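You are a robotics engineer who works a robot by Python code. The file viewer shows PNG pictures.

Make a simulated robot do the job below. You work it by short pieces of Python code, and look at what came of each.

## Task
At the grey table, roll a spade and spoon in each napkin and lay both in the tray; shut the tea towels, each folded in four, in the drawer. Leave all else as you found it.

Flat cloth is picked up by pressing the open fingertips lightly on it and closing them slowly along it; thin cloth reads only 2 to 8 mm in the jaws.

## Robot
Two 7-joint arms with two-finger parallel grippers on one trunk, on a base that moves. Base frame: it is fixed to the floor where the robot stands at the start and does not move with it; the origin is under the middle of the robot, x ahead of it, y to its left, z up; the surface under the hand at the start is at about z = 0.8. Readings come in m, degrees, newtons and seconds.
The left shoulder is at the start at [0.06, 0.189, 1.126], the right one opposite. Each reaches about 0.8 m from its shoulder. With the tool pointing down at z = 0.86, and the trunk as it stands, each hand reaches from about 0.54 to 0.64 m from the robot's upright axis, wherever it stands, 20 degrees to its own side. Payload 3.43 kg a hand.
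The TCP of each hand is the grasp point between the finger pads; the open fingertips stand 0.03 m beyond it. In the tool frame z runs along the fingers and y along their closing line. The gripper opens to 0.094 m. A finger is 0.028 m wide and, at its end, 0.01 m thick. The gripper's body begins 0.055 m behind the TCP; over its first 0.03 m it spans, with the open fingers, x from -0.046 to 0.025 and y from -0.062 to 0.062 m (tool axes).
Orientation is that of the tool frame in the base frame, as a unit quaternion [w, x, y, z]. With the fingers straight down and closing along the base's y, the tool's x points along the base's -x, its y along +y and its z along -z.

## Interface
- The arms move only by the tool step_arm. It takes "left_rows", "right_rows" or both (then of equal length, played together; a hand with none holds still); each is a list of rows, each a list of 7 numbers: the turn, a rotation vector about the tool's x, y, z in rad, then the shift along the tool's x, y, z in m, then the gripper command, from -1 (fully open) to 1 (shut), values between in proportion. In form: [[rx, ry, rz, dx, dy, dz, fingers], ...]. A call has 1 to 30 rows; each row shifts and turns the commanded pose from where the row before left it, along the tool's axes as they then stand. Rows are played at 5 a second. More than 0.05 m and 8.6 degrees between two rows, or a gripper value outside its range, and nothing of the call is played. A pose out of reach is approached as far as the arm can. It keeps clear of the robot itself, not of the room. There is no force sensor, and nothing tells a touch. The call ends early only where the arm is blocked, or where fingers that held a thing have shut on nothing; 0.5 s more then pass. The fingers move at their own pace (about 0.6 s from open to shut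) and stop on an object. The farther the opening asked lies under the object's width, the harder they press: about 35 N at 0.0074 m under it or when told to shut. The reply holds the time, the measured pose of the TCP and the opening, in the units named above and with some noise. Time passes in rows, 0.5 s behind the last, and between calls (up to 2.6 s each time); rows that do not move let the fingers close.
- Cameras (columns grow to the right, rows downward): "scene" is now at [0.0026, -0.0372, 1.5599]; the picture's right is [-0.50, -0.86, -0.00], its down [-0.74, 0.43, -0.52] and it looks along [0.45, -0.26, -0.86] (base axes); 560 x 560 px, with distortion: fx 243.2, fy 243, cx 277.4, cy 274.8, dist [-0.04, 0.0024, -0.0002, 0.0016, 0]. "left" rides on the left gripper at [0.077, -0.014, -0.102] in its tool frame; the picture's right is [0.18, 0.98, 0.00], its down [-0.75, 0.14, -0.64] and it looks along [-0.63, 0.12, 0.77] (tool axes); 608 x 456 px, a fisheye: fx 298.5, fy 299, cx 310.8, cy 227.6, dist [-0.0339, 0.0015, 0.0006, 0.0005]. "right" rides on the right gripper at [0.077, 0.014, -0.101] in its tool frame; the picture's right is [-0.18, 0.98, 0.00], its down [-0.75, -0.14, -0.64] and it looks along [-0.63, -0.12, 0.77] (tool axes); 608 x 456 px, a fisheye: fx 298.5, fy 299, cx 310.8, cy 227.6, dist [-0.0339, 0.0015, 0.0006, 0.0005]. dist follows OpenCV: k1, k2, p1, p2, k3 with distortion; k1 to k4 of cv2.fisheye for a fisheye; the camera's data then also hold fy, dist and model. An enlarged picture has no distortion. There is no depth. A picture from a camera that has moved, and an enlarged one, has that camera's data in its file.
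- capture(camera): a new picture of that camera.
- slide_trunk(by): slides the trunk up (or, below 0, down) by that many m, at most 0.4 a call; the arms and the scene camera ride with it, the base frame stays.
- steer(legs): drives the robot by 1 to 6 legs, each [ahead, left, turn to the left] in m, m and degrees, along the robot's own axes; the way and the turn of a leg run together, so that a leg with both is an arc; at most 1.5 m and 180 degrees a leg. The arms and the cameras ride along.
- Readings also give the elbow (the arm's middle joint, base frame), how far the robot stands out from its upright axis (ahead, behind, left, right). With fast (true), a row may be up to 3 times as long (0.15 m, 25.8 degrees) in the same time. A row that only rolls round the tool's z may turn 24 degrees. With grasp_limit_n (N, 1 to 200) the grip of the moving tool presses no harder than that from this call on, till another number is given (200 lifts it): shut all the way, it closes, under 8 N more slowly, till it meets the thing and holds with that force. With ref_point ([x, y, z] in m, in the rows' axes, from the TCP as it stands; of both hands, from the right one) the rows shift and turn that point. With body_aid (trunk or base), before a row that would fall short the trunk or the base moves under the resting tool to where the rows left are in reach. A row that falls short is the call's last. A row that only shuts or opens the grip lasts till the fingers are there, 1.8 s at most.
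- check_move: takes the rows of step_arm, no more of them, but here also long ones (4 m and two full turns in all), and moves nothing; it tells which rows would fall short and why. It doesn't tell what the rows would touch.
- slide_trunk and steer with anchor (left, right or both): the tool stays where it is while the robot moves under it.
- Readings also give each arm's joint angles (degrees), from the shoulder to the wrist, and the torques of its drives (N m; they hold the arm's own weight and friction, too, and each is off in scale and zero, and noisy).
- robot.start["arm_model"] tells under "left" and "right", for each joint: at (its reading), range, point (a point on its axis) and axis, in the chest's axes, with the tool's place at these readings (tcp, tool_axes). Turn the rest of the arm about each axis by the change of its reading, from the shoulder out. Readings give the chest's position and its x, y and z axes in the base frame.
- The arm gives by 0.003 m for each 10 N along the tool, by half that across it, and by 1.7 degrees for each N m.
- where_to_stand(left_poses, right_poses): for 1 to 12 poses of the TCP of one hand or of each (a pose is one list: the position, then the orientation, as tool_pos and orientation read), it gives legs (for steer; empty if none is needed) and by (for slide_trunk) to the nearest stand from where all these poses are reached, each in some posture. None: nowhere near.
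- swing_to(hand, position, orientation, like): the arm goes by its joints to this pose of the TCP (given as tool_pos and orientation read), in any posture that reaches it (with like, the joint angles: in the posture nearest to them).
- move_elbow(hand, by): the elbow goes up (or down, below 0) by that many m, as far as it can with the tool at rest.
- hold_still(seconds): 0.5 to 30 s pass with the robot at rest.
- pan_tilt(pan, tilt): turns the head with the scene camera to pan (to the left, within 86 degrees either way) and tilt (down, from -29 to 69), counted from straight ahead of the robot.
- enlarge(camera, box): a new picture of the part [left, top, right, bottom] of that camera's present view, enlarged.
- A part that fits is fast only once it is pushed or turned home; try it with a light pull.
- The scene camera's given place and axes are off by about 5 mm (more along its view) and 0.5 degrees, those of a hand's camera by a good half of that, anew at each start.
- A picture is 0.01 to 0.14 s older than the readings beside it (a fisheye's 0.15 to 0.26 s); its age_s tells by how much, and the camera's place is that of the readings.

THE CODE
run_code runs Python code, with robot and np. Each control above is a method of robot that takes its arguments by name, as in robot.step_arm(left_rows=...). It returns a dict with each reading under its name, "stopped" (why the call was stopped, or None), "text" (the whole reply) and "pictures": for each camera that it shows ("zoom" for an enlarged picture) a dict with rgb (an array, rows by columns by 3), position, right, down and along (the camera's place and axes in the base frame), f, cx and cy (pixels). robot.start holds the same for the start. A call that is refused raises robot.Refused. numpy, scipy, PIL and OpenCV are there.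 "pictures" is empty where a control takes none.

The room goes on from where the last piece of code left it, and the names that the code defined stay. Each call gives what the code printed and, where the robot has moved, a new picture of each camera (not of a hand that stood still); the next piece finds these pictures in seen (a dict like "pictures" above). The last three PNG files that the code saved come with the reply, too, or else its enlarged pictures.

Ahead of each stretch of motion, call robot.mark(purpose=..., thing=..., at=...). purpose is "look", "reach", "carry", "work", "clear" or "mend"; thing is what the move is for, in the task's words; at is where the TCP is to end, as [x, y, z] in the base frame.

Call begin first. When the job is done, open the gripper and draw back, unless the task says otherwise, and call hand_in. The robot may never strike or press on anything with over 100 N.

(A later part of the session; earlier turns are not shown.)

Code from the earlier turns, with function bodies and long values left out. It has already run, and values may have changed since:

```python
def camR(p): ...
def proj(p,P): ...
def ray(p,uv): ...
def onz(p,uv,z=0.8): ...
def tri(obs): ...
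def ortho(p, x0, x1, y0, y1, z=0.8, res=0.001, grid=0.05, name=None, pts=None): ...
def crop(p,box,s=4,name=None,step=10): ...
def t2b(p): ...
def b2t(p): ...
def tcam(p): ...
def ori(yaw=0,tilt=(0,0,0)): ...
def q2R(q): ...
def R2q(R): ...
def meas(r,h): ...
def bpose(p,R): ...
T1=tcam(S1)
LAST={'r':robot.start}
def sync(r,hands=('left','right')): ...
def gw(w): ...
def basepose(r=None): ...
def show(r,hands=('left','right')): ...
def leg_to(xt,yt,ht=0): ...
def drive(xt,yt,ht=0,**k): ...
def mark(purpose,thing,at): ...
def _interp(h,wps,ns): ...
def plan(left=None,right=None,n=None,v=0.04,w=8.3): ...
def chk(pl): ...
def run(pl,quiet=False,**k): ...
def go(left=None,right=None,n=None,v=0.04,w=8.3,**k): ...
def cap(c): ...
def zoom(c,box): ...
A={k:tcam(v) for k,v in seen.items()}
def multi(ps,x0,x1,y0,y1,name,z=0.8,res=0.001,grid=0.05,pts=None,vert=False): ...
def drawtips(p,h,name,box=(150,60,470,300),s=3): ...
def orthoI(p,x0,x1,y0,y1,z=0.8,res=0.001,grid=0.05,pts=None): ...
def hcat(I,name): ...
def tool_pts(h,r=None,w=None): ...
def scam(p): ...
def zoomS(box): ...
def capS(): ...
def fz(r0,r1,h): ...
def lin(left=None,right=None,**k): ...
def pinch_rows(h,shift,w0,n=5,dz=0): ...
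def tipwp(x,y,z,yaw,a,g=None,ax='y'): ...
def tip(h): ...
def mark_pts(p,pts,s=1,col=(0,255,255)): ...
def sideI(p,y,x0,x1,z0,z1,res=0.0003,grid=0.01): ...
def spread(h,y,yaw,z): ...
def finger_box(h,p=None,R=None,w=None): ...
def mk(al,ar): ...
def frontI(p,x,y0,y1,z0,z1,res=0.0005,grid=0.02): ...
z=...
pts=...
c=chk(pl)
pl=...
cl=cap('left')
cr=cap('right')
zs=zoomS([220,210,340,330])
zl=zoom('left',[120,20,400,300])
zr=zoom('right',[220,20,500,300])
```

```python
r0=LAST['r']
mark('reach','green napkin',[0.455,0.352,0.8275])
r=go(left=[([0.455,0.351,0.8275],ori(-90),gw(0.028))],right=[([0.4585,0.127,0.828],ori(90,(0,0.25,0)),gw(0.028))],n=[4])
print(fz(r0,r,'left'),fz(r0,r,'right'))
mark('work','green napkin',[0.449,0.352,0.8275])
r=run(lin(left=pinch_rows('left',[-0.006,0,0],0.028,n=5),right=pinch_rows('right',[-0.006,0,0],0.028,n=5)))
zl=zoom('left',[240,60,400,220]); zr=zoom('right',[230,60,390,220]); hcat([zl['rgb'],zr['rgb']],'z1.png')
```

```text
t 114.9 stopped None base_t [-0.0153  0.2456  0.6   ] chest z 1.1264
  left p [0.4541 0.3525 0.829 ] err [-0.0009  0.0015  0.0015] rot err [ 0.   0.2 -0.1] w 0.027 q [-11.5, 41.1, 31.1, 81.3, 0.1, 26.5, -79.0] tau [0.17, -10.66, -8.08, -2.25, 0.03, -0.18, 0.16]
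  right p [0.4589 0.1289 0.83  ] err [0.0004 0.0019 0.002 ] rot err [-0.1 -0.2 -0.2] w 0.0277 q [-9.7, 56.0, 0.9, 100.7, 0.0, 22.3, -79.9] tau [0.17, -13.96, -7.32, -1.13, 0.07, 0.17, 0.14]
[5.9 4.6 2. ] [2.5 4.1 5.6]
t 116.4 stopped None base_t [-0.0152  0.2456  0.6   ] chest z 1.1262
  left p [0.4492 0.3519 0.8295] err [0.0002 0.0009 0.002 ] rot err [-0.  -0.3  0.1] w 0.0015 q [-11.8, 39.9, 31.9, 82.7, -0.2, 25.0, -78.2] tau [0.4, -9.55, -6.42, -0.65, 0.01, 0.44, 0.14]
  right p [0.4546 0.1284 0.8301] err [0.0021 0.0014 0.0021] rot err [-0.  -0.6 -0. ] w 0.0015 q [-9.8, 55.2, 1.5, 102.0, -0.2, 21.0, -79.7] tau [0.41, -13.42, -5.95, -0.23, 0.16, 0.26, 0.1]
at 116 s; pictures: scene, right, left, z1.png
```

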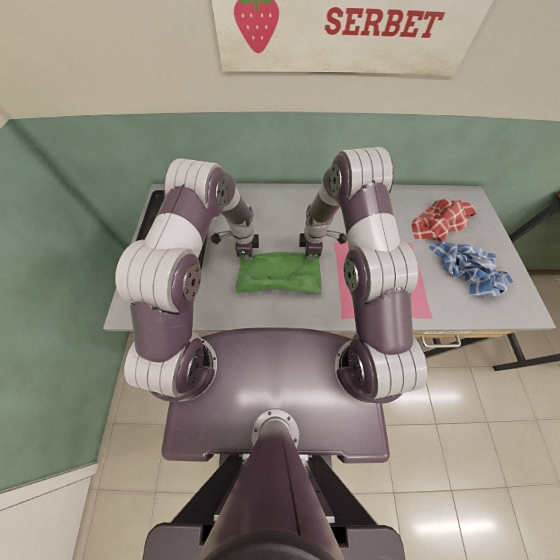

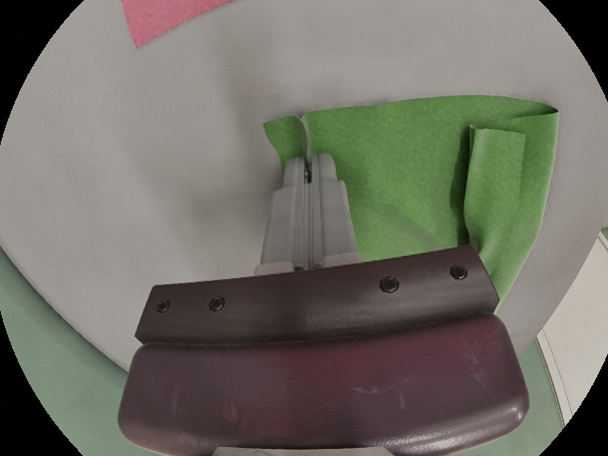

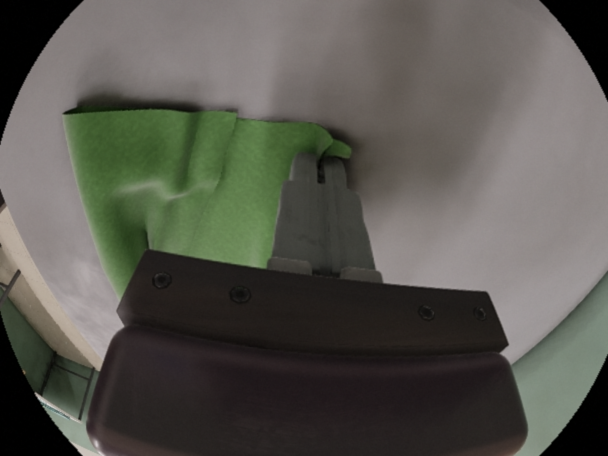

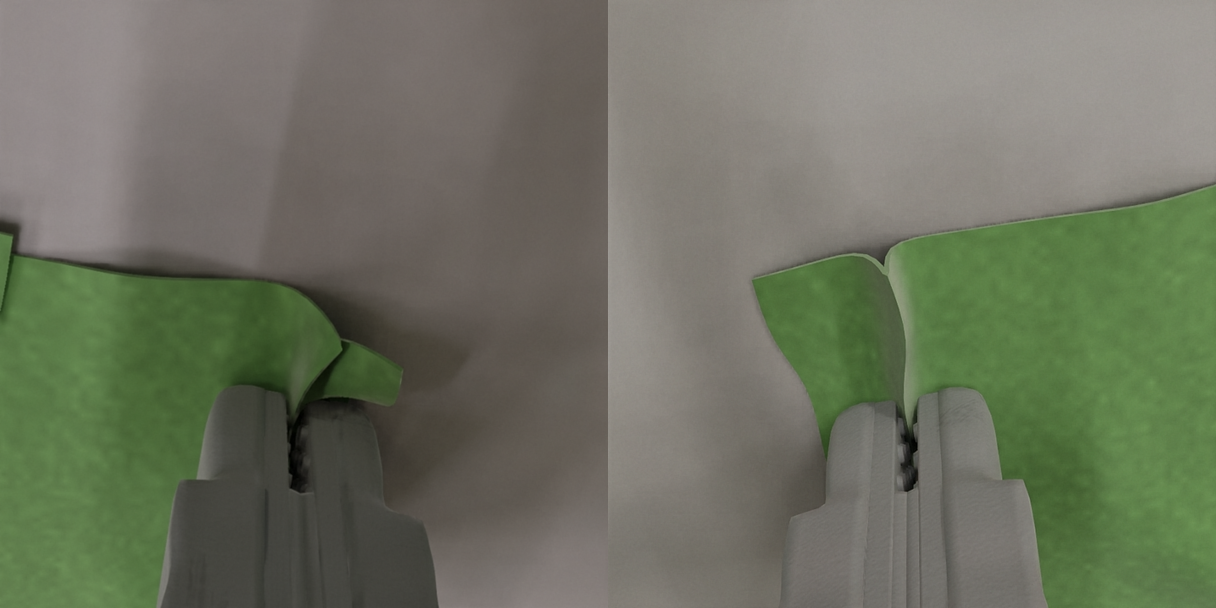

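```python
def shoulder(h):
    r=LAST['r']; C=np.array(r['chest position']); Ax=np.array(r['chest axes'])
    return b2t(C+np.array([0.0585,0.1895 if h=='left' else -0.1875,0])@Ax)
def rad(h,x,y,z,yaw,a,g=None):
    "fingertip at x,y,z; tool leaned by a (deg, + = body away from the shoulder) in the arm's own plane"
    d=np.array([x,y,0])-shoulder(h)*[1,1,0]; d/=np.linalg.norm(d)
    R=ori(yaw,np.array([-d[1],d[0],0])*a); return (np.array([x,y,z])-0.03*R[:,2],R,g)
arcL=[(0.437,0.352,0.830,0),(0.400,0.353,0.872,-5),(0.350,0.354,0.880,-12),(0.305,0.354,0.852,-20),(0.287,0.354,0.815,-26)]
arcR=[(0.440,0.127,0.830,0),(0.402,0.127,0.872,-5),(0.353,0.126,0.880,-12),(0.311,0.126,0.853,-20),(0.296,0.126,0.818,-26)]
pl=plan(left=[rad('left',x,y,z,-90,a,1) for x,y,z,a in arcL],right=[rad('right',x,y,z,90,a,1) for x,y,z,a in arcR],n=[2,3,3,3,3])
c=chk(pl)
if 'every row' in c['text']:
    mark('work','green napkin',[0.275,0.354,0.842])
    r=run(pl); zs=zoomS([220,220,340,340])
    zl=zoom('left',[200,50,420,270]); zr=zoom('right',[200,50,420,270]); hcat([zl['rgb'],zr['rgb'],zs['rgb']],'z1.png')
```

```text
check 14 rows: every row is in reach
t 119.9 stopped None base_t [-0.0153  0.2456  0.6   ] chest z 1.1285
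  left p [0.2734 0.36   0.841 ] err [-0.0011  0.0019 -0.001 ] rot err [0.  0.2 0. ] w 0.0015 q [-18.0, 9.2, 64.7, 121.0, -0.3, -40.7, -72.1] tau [0.7, -6.47, -6.74, 0.85, -0.03, -0.36, 0.14]
  right p [0.2838 0.124  0.8451] err [0.0005 0.0015 0.0001] rot err [ 0.1 -0.  -0. ] w 0.0015 q [-15.9, 36.0, 31.9, 140.2, 0.4, -54.2, -74.1] tau [0.49, -10.24, -4.97, 2.32, 0.12, -0.37, 0.12]
at 120 s; pictures: scene, right, left, z1.png
```

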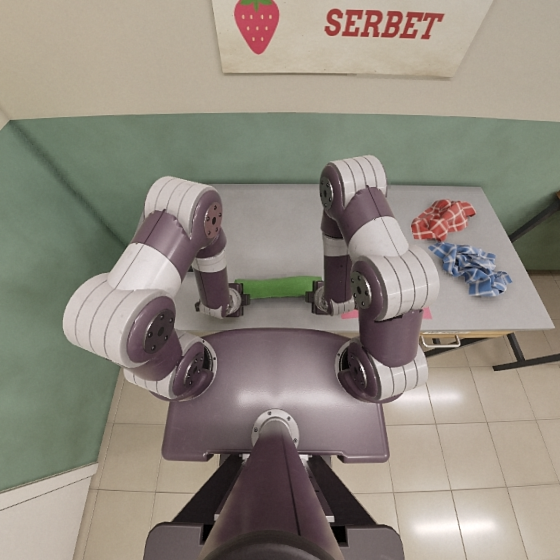

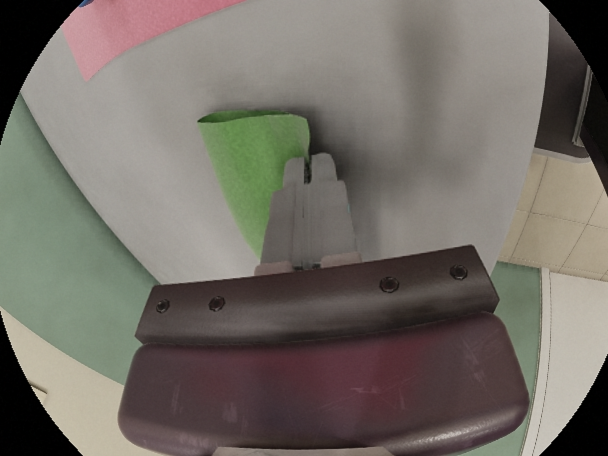

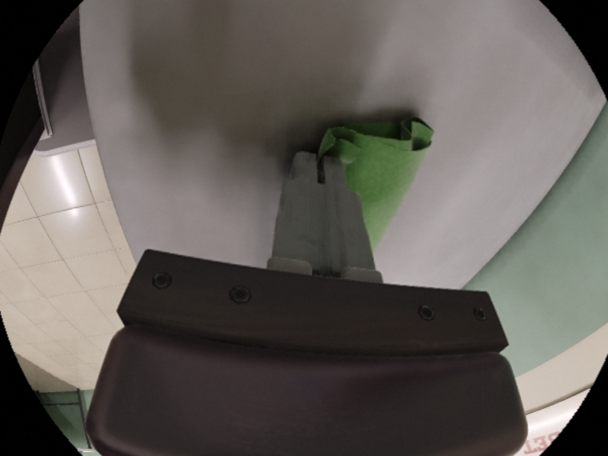

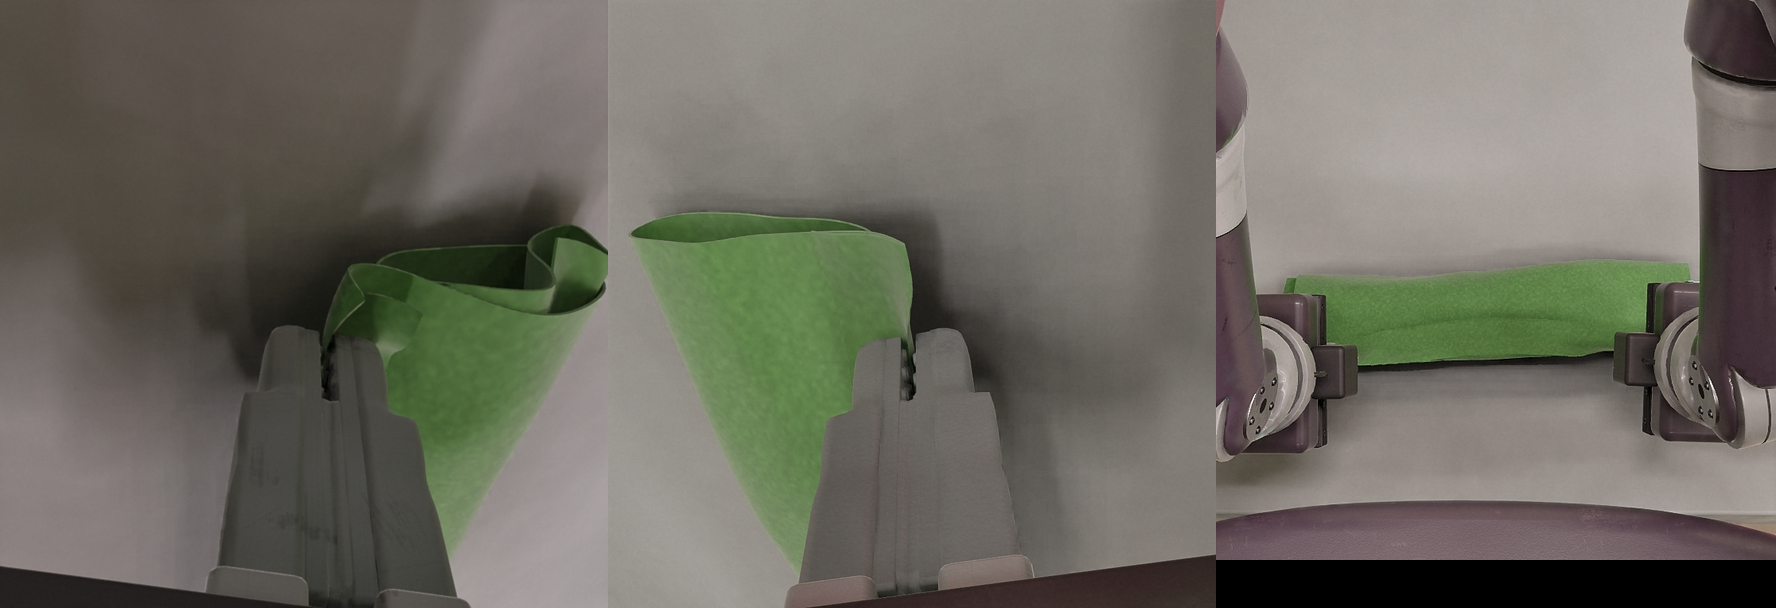

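```python
mark('clear','green napkin',[0.27,0.356,0.88])
sL=[(0.285,0.353,0.811,-26,gw(0.013)),(0.258,0.353,0.809,-22,gw(0.013)),(0.262,0.358,0.85,-8,gw(0.03))]
sR=[(0.293,0.127,0.812,-26,gw(0.013)),(0.264,0.127,0.810,-22,gw(0.013)),(0.275,0.115,0.85,-8,gw(0.03))]
pl=plan(left=[rad('left',x,y,z,-90,a,g) for x,y,z,a,g in sL],right=[rad('right',x,y,z,90,a,g) for x,y,z,a,g in sR],n=[2,3,3])
c=chk(pl)
if 'every row' in c['text']:
    r=run(pl); zs=zoomS([220,220,340,340])
    zl=zoom('left',[200,30,460,290]); zr=zoom('right',[160,30,420,290]); hcat([zl['rgb'],zr['rgb'],zs['rgb']],'z1.png')
    hcat([orthoI(zs,0.24,0.40,0.06,0.42,z=0.812,res=0.0003,grid=0.02)],'z2.png')
```

```text
check 8 rows: left hand would fall short: row 4, 5 (row 4: the arm would meet the robot's body; short by 0.007 m and 1.0 degrees; another posture of the arm reaches the last pose; with body_aid the robot looks for a place from which the rows are in reach)
at 120 s; pictures: scene
```

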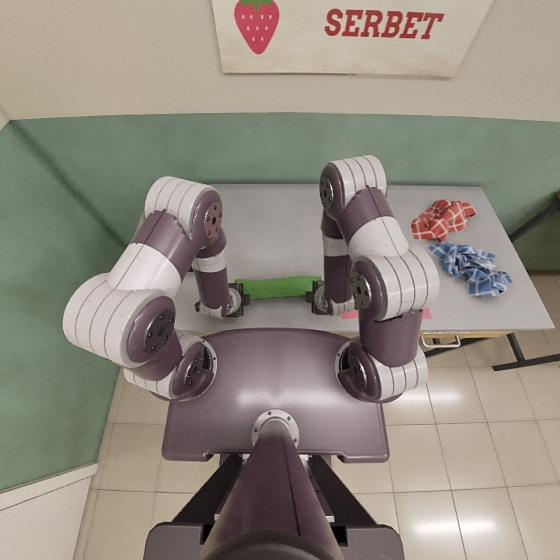

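```python
mark('clear','green napkin',[0.27,0.356,0.88])
sL=[(0.285,0.353,0.811,-25,gw(0.013)),(0.258,0.353,0.808,-14,gw(0.013)),(0.265,0.358,0.85,-3,gw(0.03))]
sR=[(0.293,0.127,0.812,-25,gw(0.013)),(0.264,0.127,0.809,-14,gw(0.013)),(0.28,0.11,0.85,-3,gw(0.03))]
pl=plan(left=[rad('left',x,y,z,-90,a,g) for x,y,z,a,g in sL],right=[rad('right',x,y,z,90,a,g) for x,y,z,a,g in sR],n=[2,3,3])
c=chk(pl)
if 'every row' in c['text']:
    r=run(pl); zs=zoomS([220,220,340,340])
    zl=zoom('left',[200,30,460,290]); zr=zoom('right',[160,30,420,290]); hcat([zl['rgb'],zr['rgb'],zs['rgb']],'z1.png')
    hcat([orthoI(zs,0.24,0.40,0.06,0.42,z=0.812,res=0.0003,grid=0.02)],'z2.png')
```

```text
check 8 rows: every row is in reach
t 122.5 stopped None base_t [-0.0153  0.2456  0.6   ] chest z 1.1255
  left p [0.2635 0.3594 0.8795] err [-0.0001  0.0008 -0.0005] rot err [-0.2 -0.2 -0.2] w 0.0304 q [-18.9, 11.5, 39.7, 127.2, -6.4, -1.5, -65.2] tau [0.23, -6.52, -7.3, -0.52, -0.06, 0.02, 0.17]
  right p [0.2788 0.11   0.8793] err [ 0.0003  0.0003 -0.0007] rot err [ 0.2 -0.1 -0. ] w 0.0296 q [-12.7, 25.4, 19.9, 137.5, -0.5, -5.9, -76.5] tau [0.55, -9.42, -5.57, 0.43, 0.08, -0.05, 0.12]
at 123 s; pictures: scene, right, left, z1.png, z2.png
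```

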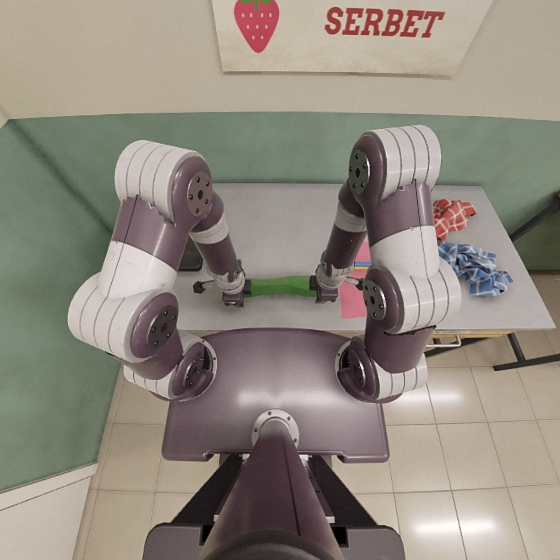

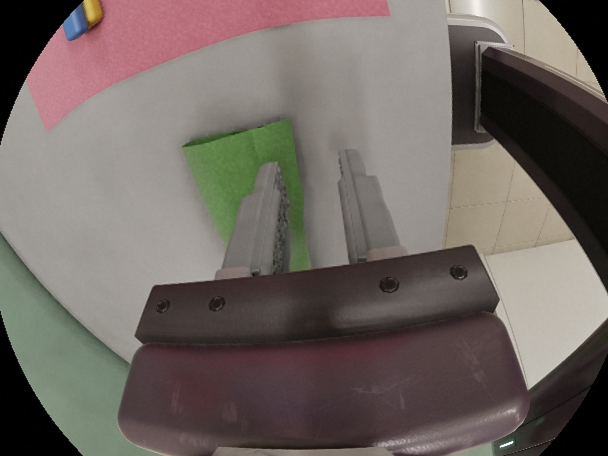

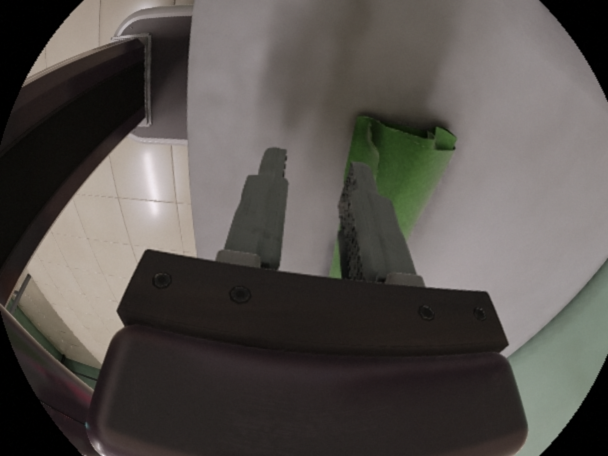

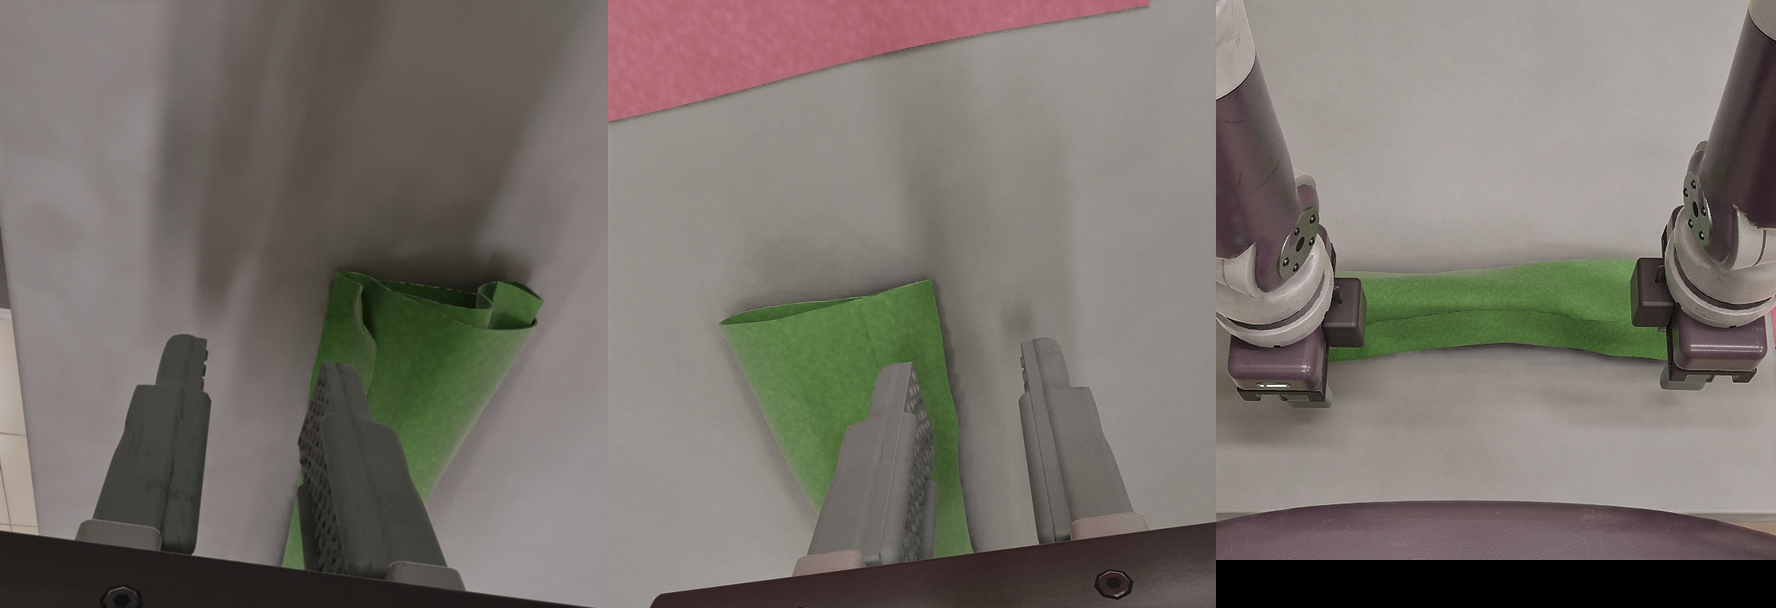

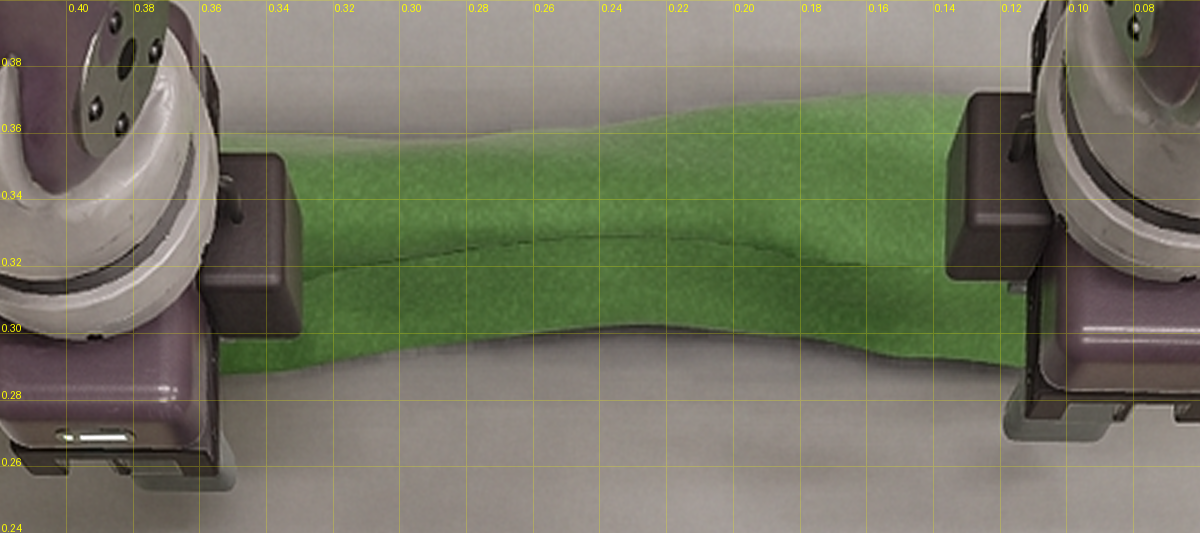

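```python
mark('reach','green roll',[0.333,0.25,0.835])
pl=plan(left=[([0.331,0.255,0.878],ori(-90),gw(0.08)),([0.333,0.250,0.835],ori(-90),gw(0.08))],
        right=[([0.34,0.045,0.895],ori(90),gw(0.03)),([0.36,0.03,0.90],ori(90),gw(0.03))],n=[4,4])
c=chk(pl)
if 'every row' in c['text']:
    r=run(pl)
    r=run(lin(left=[(None,None,gw(w)) for w in (0.066,0.052,0.04,0.03)]+[(None,None,1)]),grasp_limit_n=20)
    zs=zoomS([220,220,340,340])
    TS=scam(tcam(A['scene'])) if 0 else None
    hcat([orthoI(scam(T1),0.35,0.85,0.48,0.86,z=0.828,res=0.0007,grid=0.05),orthoI(scam(tcam(z)) if 0 else scam(T1),0.35,0.85,0.48,0.86,z=0.803,res=0.0007,grid=0.05),zs['rgb']],'z2.png')
```

```text
check 8 rows: every row is in reach
t 125.2 stopped None base_t [-0.0153  0.2456  0.6   ] chest z 1.1245
  left p [0.3323 0.2502 0.8352] err [-0.0007  0.0002  0.0002] rot err [ 0.1 -0.2 -0.1] w 0.0794 q [-32.9, 31.2, 34.3, 100.5, -0.6, 13.8, -56.9] tau [0.55, -11.19, -8.38, -1.57, -0.03, 0.09, 0.12]
  right p [0.3608 0.0306 0.9006] err [0.0008 0.0006 0.0006] rot err [ 0.2 -0.4 -0. ] w 0.0296 q [4.9, 31.3, 8.8, 125.3, 0.7, 14.1, -95.3] tau [0.28, -11.81, -6.93, -0.97, 0.09, 0.14, 0.15]
t 128.8 stopped None base_t [-0.0153  0.2456  0.6   ] chest z 1.1245
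  left p [0.3328 0.2504 0.835 ] err [-0.0002  0.0004 -0.    ] rot err [-0.4 -0.  -0.1] w 0.0262 q [-32.5, 31.2, 34.3, 100.6, 1.3, 13.7, -59.2] tau [0.76, -11.26, -8.19, -1.3, -0.01, 0.18, 0.14]
at 129 s; pictures: scene, right, left, z2.png
```

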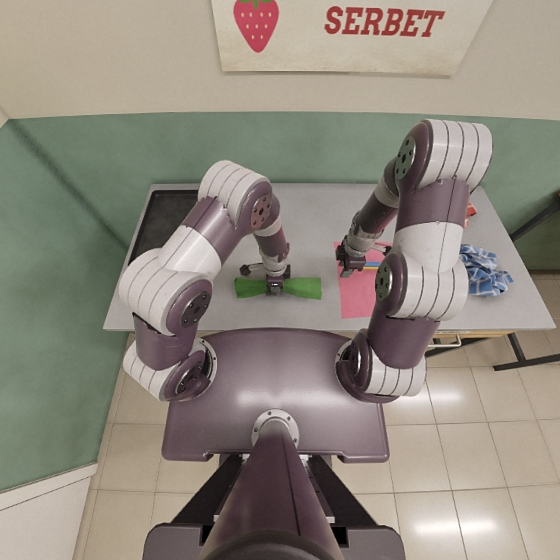

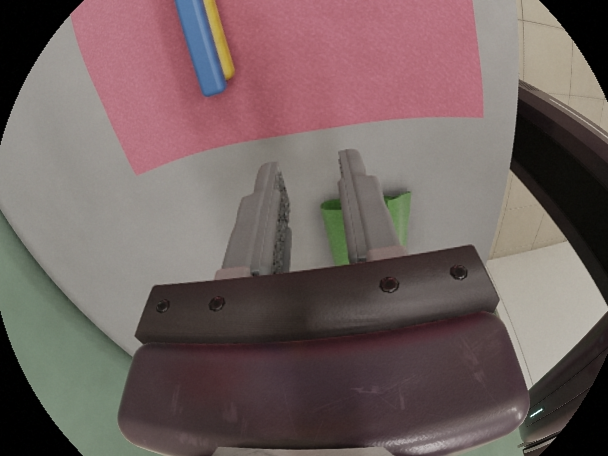

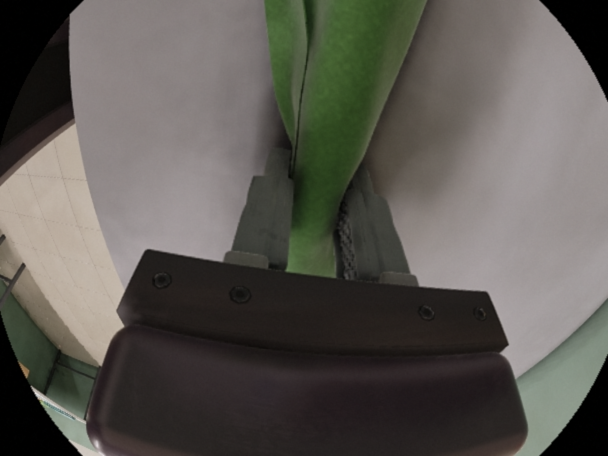

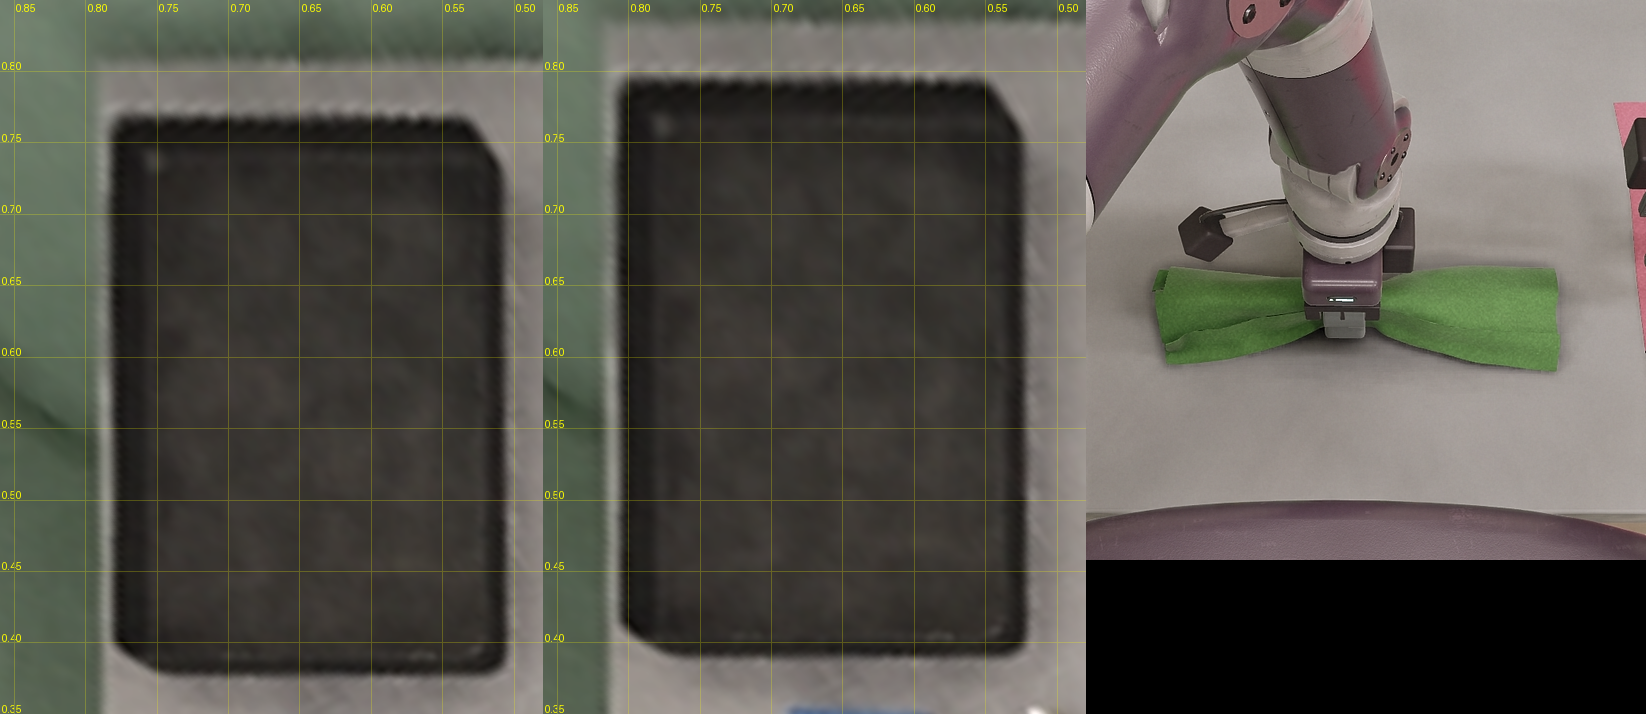

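```python
mark('carry','green roll',[0.563,0.645,0.885])
pl=plan(left=[([0.345,0.265,0.885],ori(-84),1),([0.47,0.50,0.915],ori(-28),1),([0.56,0.645,0.888],ori(0),1)],n=[3,0,0])
c=chk(pl)
if 'every row' in c['text']:
    r=run(pl); zs=zoomS([120,160,280,320]); cl=cap('left')
```

```text
check 15 rows: left hand would fall short: row 15 (row 15: joint 6 at its end (1 is at the shoulder); short by 0.011 m and 3.0 degrees; the last pose is in reach with the trunk moved by 0.05 m; with body_aid the robot looks for a place from which the rows are in reach)
at 129 s; pictures: scene
```

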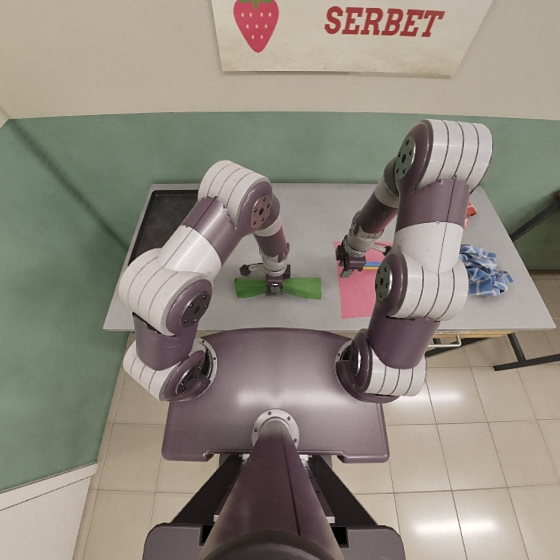

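```python
pl=plan(left=[([0.345,0.265,0.885],ori(-84),1),([0.47,0.50,0.915],ori(-28),1),rad('left',0.562,0.645,0.862,0,-5,1)],n=[3,0,0])
c=chk(pl)
if 'every row' in c['text']:
    r=run(pl); zs=zoomS([120,160,280,320]); cl=cap('left')
```

```text
check 15 rows: every row is in reach
t 132.3 stopped None base_t [-0.0153  0.2456  0.6   ] chest z 1.1247
  left p [0.5592 0.6459 0.8911] err [-0.0004  0.0019 -0.0008] rot err [-0.3 -0.1 -0.2] w 0.0262 q [22.2, 59.5, 10.4, 56.0, 0.5, 49.0, -23.0] tau [0.25, -17.21, -12.0, -4.91, -0.08, -0.07, 0.19]
at 132 s; pictures: scene, left, 199_zoom.png
```

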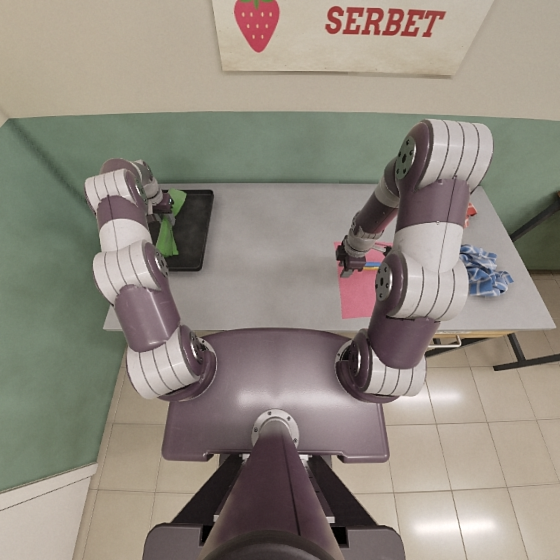

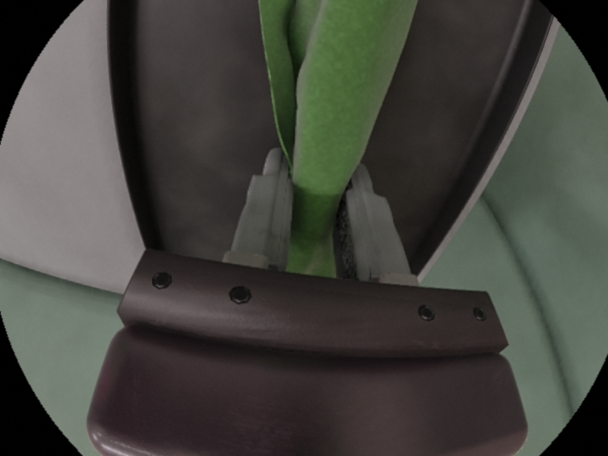

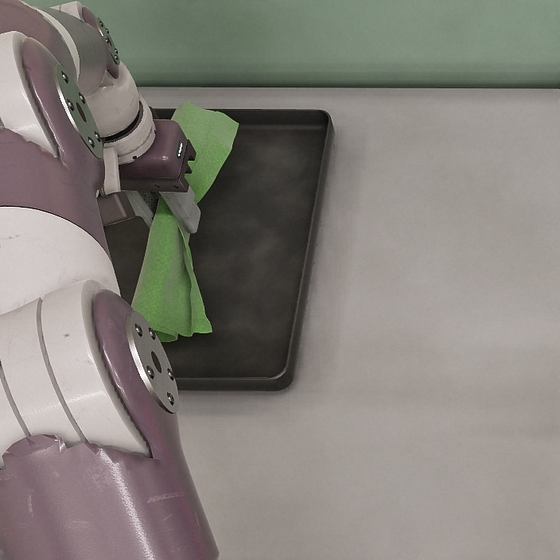

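```python
mark('carry','green roll',[0.562,0.595,0.840])
r0=LAST['r']
pl=plan(left=[([0.562,0.645,0.866],ori(0,(0,-1,0)),1),([0.562,0.622,0.849],ori(0),1),([0.562,0.596,0.840],ori(0),1)],n=[2,2,3])
c=chk(pl)
if 'every row' in c['text']:
    r=run(pl); zs=zoomS([140,180,240,280])
```

```text
check 7 rows: every row is in reach
t 134.1 stopped None base_t [-0.0153  0.2456  0.6   ] chest z 1.1272
  left p [0.5622 0.5967 0.8384] err [ 0.0002  0.0007 -0.0016] rot err [-0.  -0.1  0.2] w 0.0262 q [17.1, 69.4, 5.4, 54.9, 0.0, 50.1, -17.2] tau [0.54, -17.65, -11.61, -4.42, 0.08, 0.17, 0.13]
at 134 s; pictures: scene, left, 204_zoom.png
```

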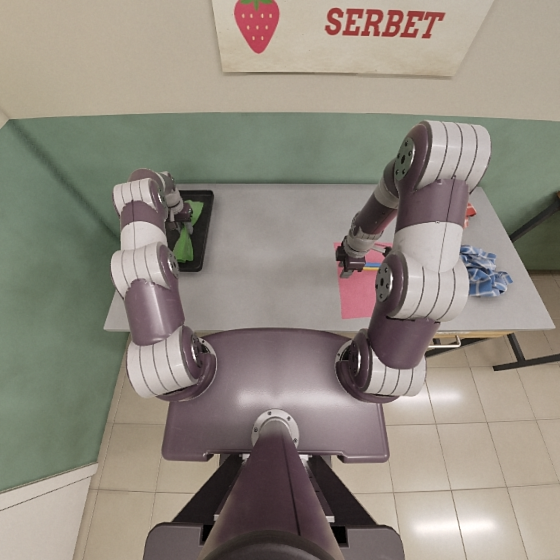

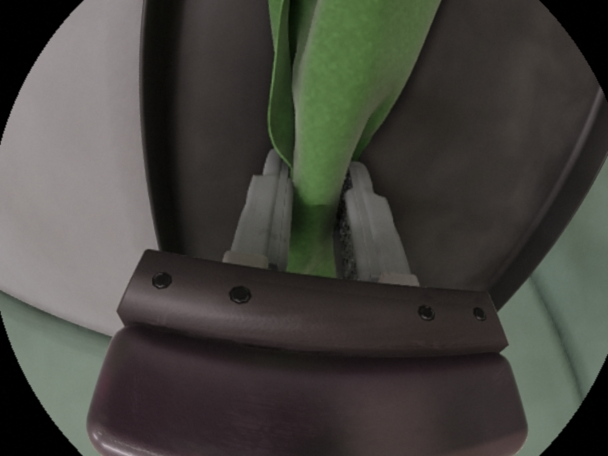

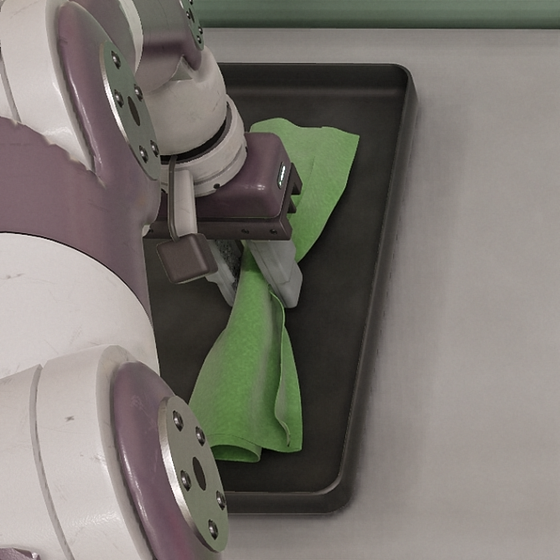

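```python
hcat([orthoI(zs,0.38,0.78,0.50,0.70,z=0.81,res=0.0004,grid=0.02)],'z2.png')
za=zoomS([165,235,205,275]); zb=zoomS([175,185,215,225]); hcat([za['rgb'],zb['rgb']],'z1.png')
```

```text
at 134 s; pictures: z2.png, z1.png
```

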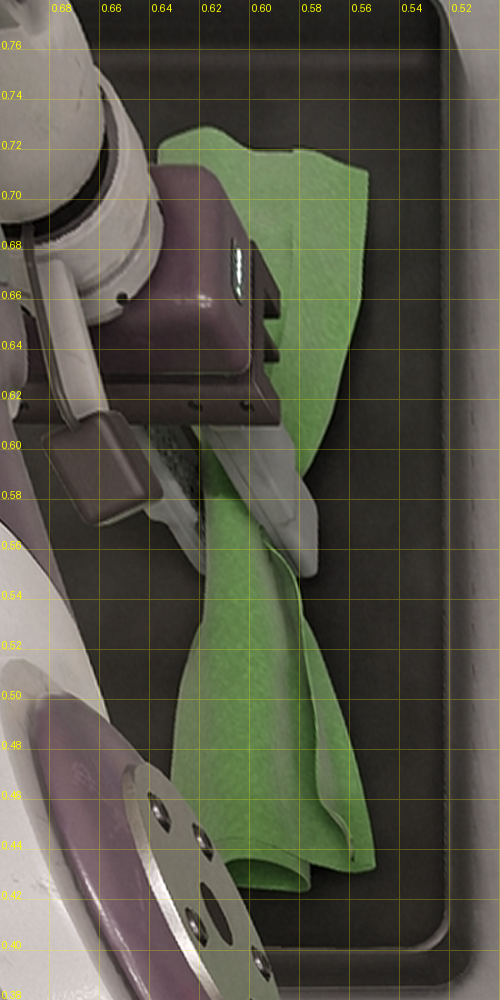

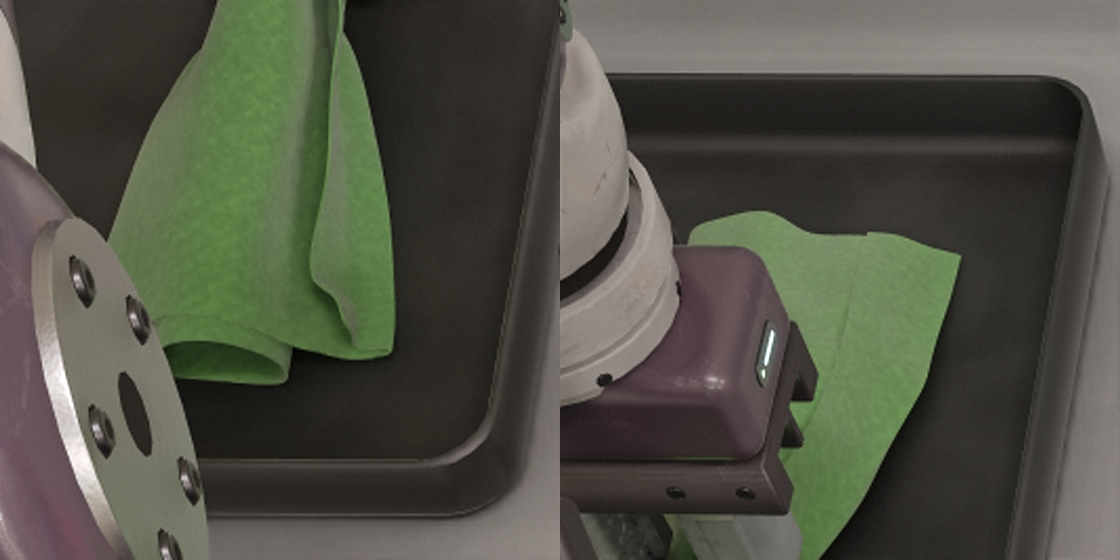

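```python
seq=[(0.62,0.845,15),(0.668,0.864,48),(0.663,0.839,48),(0.640,0.827,40),(0.614,0.816,19),(0.598,0.808,0)]
pl=plan(left=[tipwp(0.560,y,z,0,a,1,ax='x') for y,z,a in seq],n=[2,4,2,2,3,3])
c=chk(pl)
if 'every row' in c['text']:
    mark('work','green roll',[0.56,0.598,0.838])
    r=run(pl); zs=zoomS([140,180,240,280])
    za=zoomS([165,235,205,275]); zb=zoomS([175,185,215,225]); hcat([za['rgb'],zb['rgb'],orthoI(zs,0.38,0.78,0.50,0.70,z=0.81,res=0.0006,grid=0.02)],'z1.png')
```

```text
check 16 rows: left hand would fall short: row 8 (row 8: joint 3, 6 at its end (1 is at the shoulder); short by 0.015 m and 1.0 degrees; another posture of the arm reaches the last pose; with body_aid the robot looks for a place from which the rows are in reach)
at 134 s; pictures: scene
```

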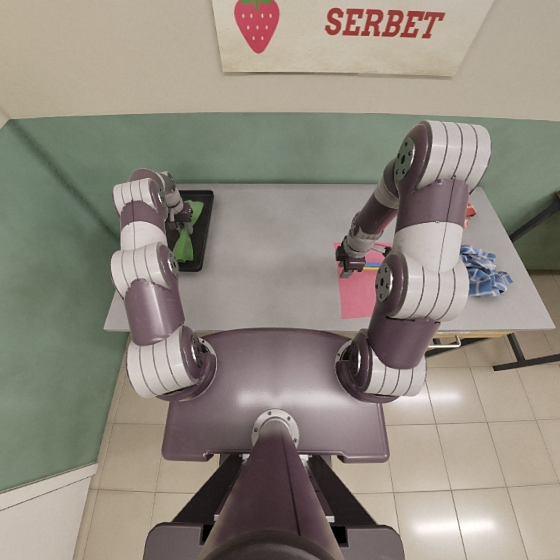

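```python
for amax in (44,40,36):
    seq=[(0.62,0.843,14),(0.670,0.860,amax),(0.666,0.838,amax),(0.642,0.826,amax-7),(0.615,0.815,17),(0.598,0.808,0)]
    xs=[0.558,0.552,0.552,0.552,0.556,0.56]
    pl=plan(left=[tipwp(x,y,z,0,a,1,ax='x') for x,(y,z,a) in zip(xs,seq)],n=[2,4,2,2,3,3])
    c=chk(pl)
    if 'every row' in c['text']:
        print(amax); mark('work','green roll',[0.56,0.598,0.838])
        r=run(pl); zs=zoomS([140,180,240,280])
        za=zoomS([165,235,205,275]); zb=zoomS([175,185,215,225]); hcat([za['rgb'],zb['rgb'],orthoI(zs,0.38,0.78,0.50,0.70,z=0.81,res=0.0006,grid=0.02)],'z1.png')
        break
```

```text
check 16 rows: every row is in reach
44
t 137.9 stopped None base_t [-0.0153  0.2456  0.6   ] chest z 1.1272
  left p [0.5602 0.5986 0.8376] err [ 0.0002  0.0006 -0.0004] rot err [-0.4 -0.1 -0.2] w 0.0262 q [17.5, 69.2, 5.6, 55.2, 0.4, 49.9, -18.3] tau [0.45, -16.39, -10.98, -4.34, 0.13, 0.15, 0.12]
at 138 s; pictures: scene, z1.png
```

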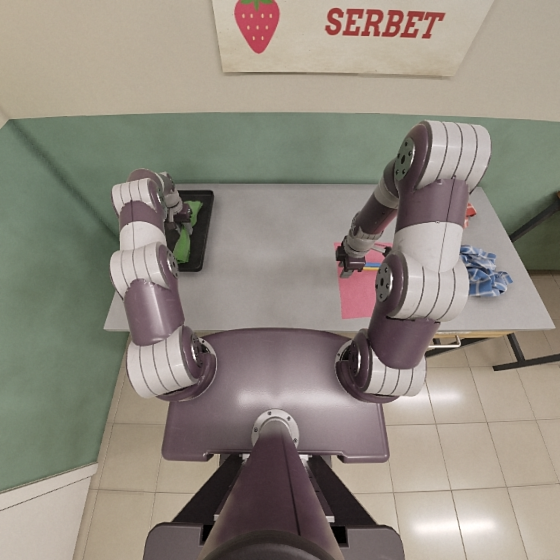

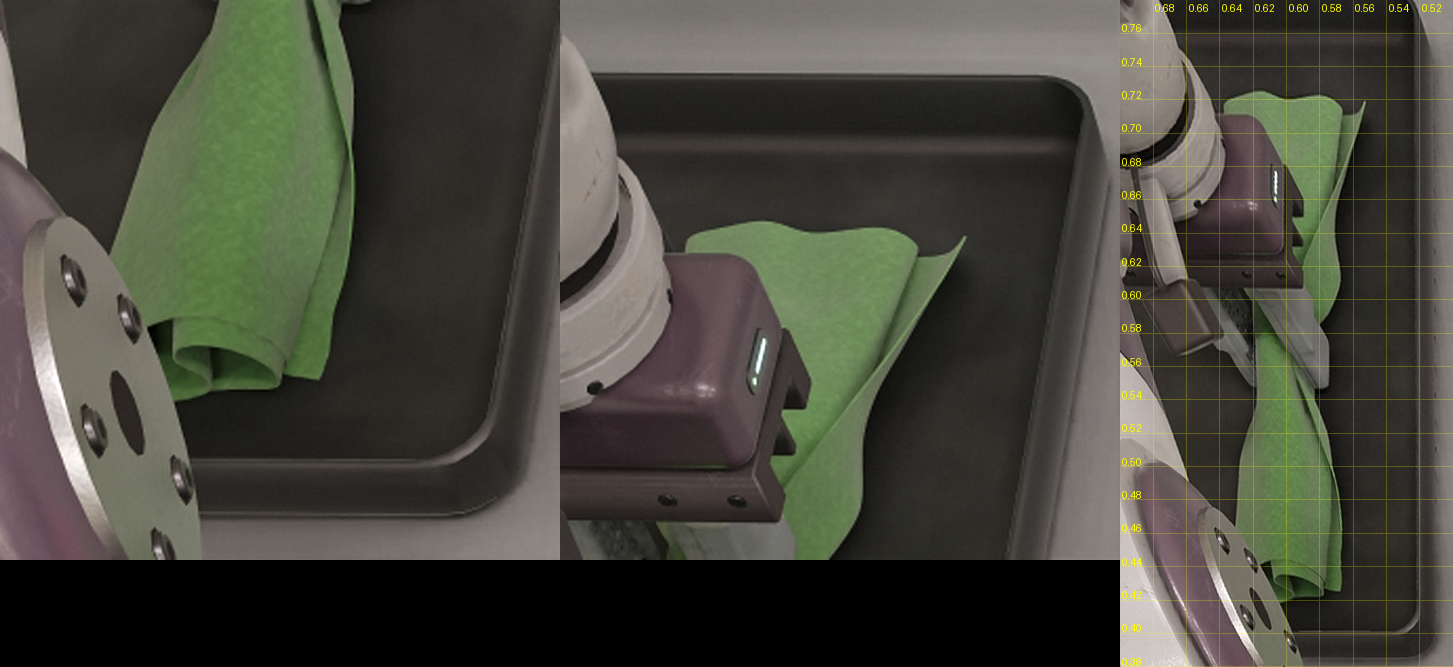

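```python
mark('clear','green roll',[0.45,0.42,0.90])
r=go(left=[(None,None,gw(0.046)),([0.555,0.596,0.885],ori(0,(0,-3,0)),gw(0.05))],n=[2,3],grasp_limit_n=200)
mark('reach','spade and spoon',[0.4156,-0.107,0.868])
pl=plan(left=[([0.43,0.38,0.90],ori(-90),gw(0.028))],right=[([0.4156,-0.107,0.868],ori(90),gw(0.04))])
c=chk(pl)
if 'every row' in c['text']:
    r=run(pl); cr=cap('right'); zs=zoomS([140,180,240,280])
    hcat([orthoI(cr,0.35,0.55,-0.24,0.0,z=0.808,res=0.0003,grid=0.01,pts=finger_box('right')),zs['rgb']],'z1.png')
```

```text
t 139.8 stopped None base_t [-0.0153  0.2456  0.6   ] chest z 1.1271
  left p [0.5545 0.5973 0.8839] err [-0.0005  0.0013 -0.0011] rot err [-0.3  0.2 -0.2] w 0.0502 q [17.9, 59.3, 7.7, 63.4, 1.7, 46.8, -19.5] tau [0.62, -16.61, -11.01, -4.16, 0.0, 0.08, 0.17]
check 11 rows: every row is in reach
t 143.0 stopped None base_t [-0.0153  0.2456  0.6   ] chest z 1.1272
  left p [0.4291 0.3813 0.8999] err [-0.0009  0.0013 -0.0001] rot err [-0.2  0.  -0.1] w 0.0281 q [-7.9, 31.0, 22.7, 98.5, 0.3, 27.5, -82.7] tau [0.71, -12.15, -9.1, -2.62, 0.0, 0.02, 0.13]
  right p [ 0.4165 -0.106   0.869 ] err [0.0009 0.001  0.001 ] rot err [-0.2  0.  -0. ] w 0.0388 q [23.9, 45.5, 7.0, 103.4, -0.2, 23.9, -113.4] tau [0.41, -15.13, -8.45, -1.87, 0.08, 0.05, 0.13]
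at 143 s; pictures: scene, right, left, z1.png
```

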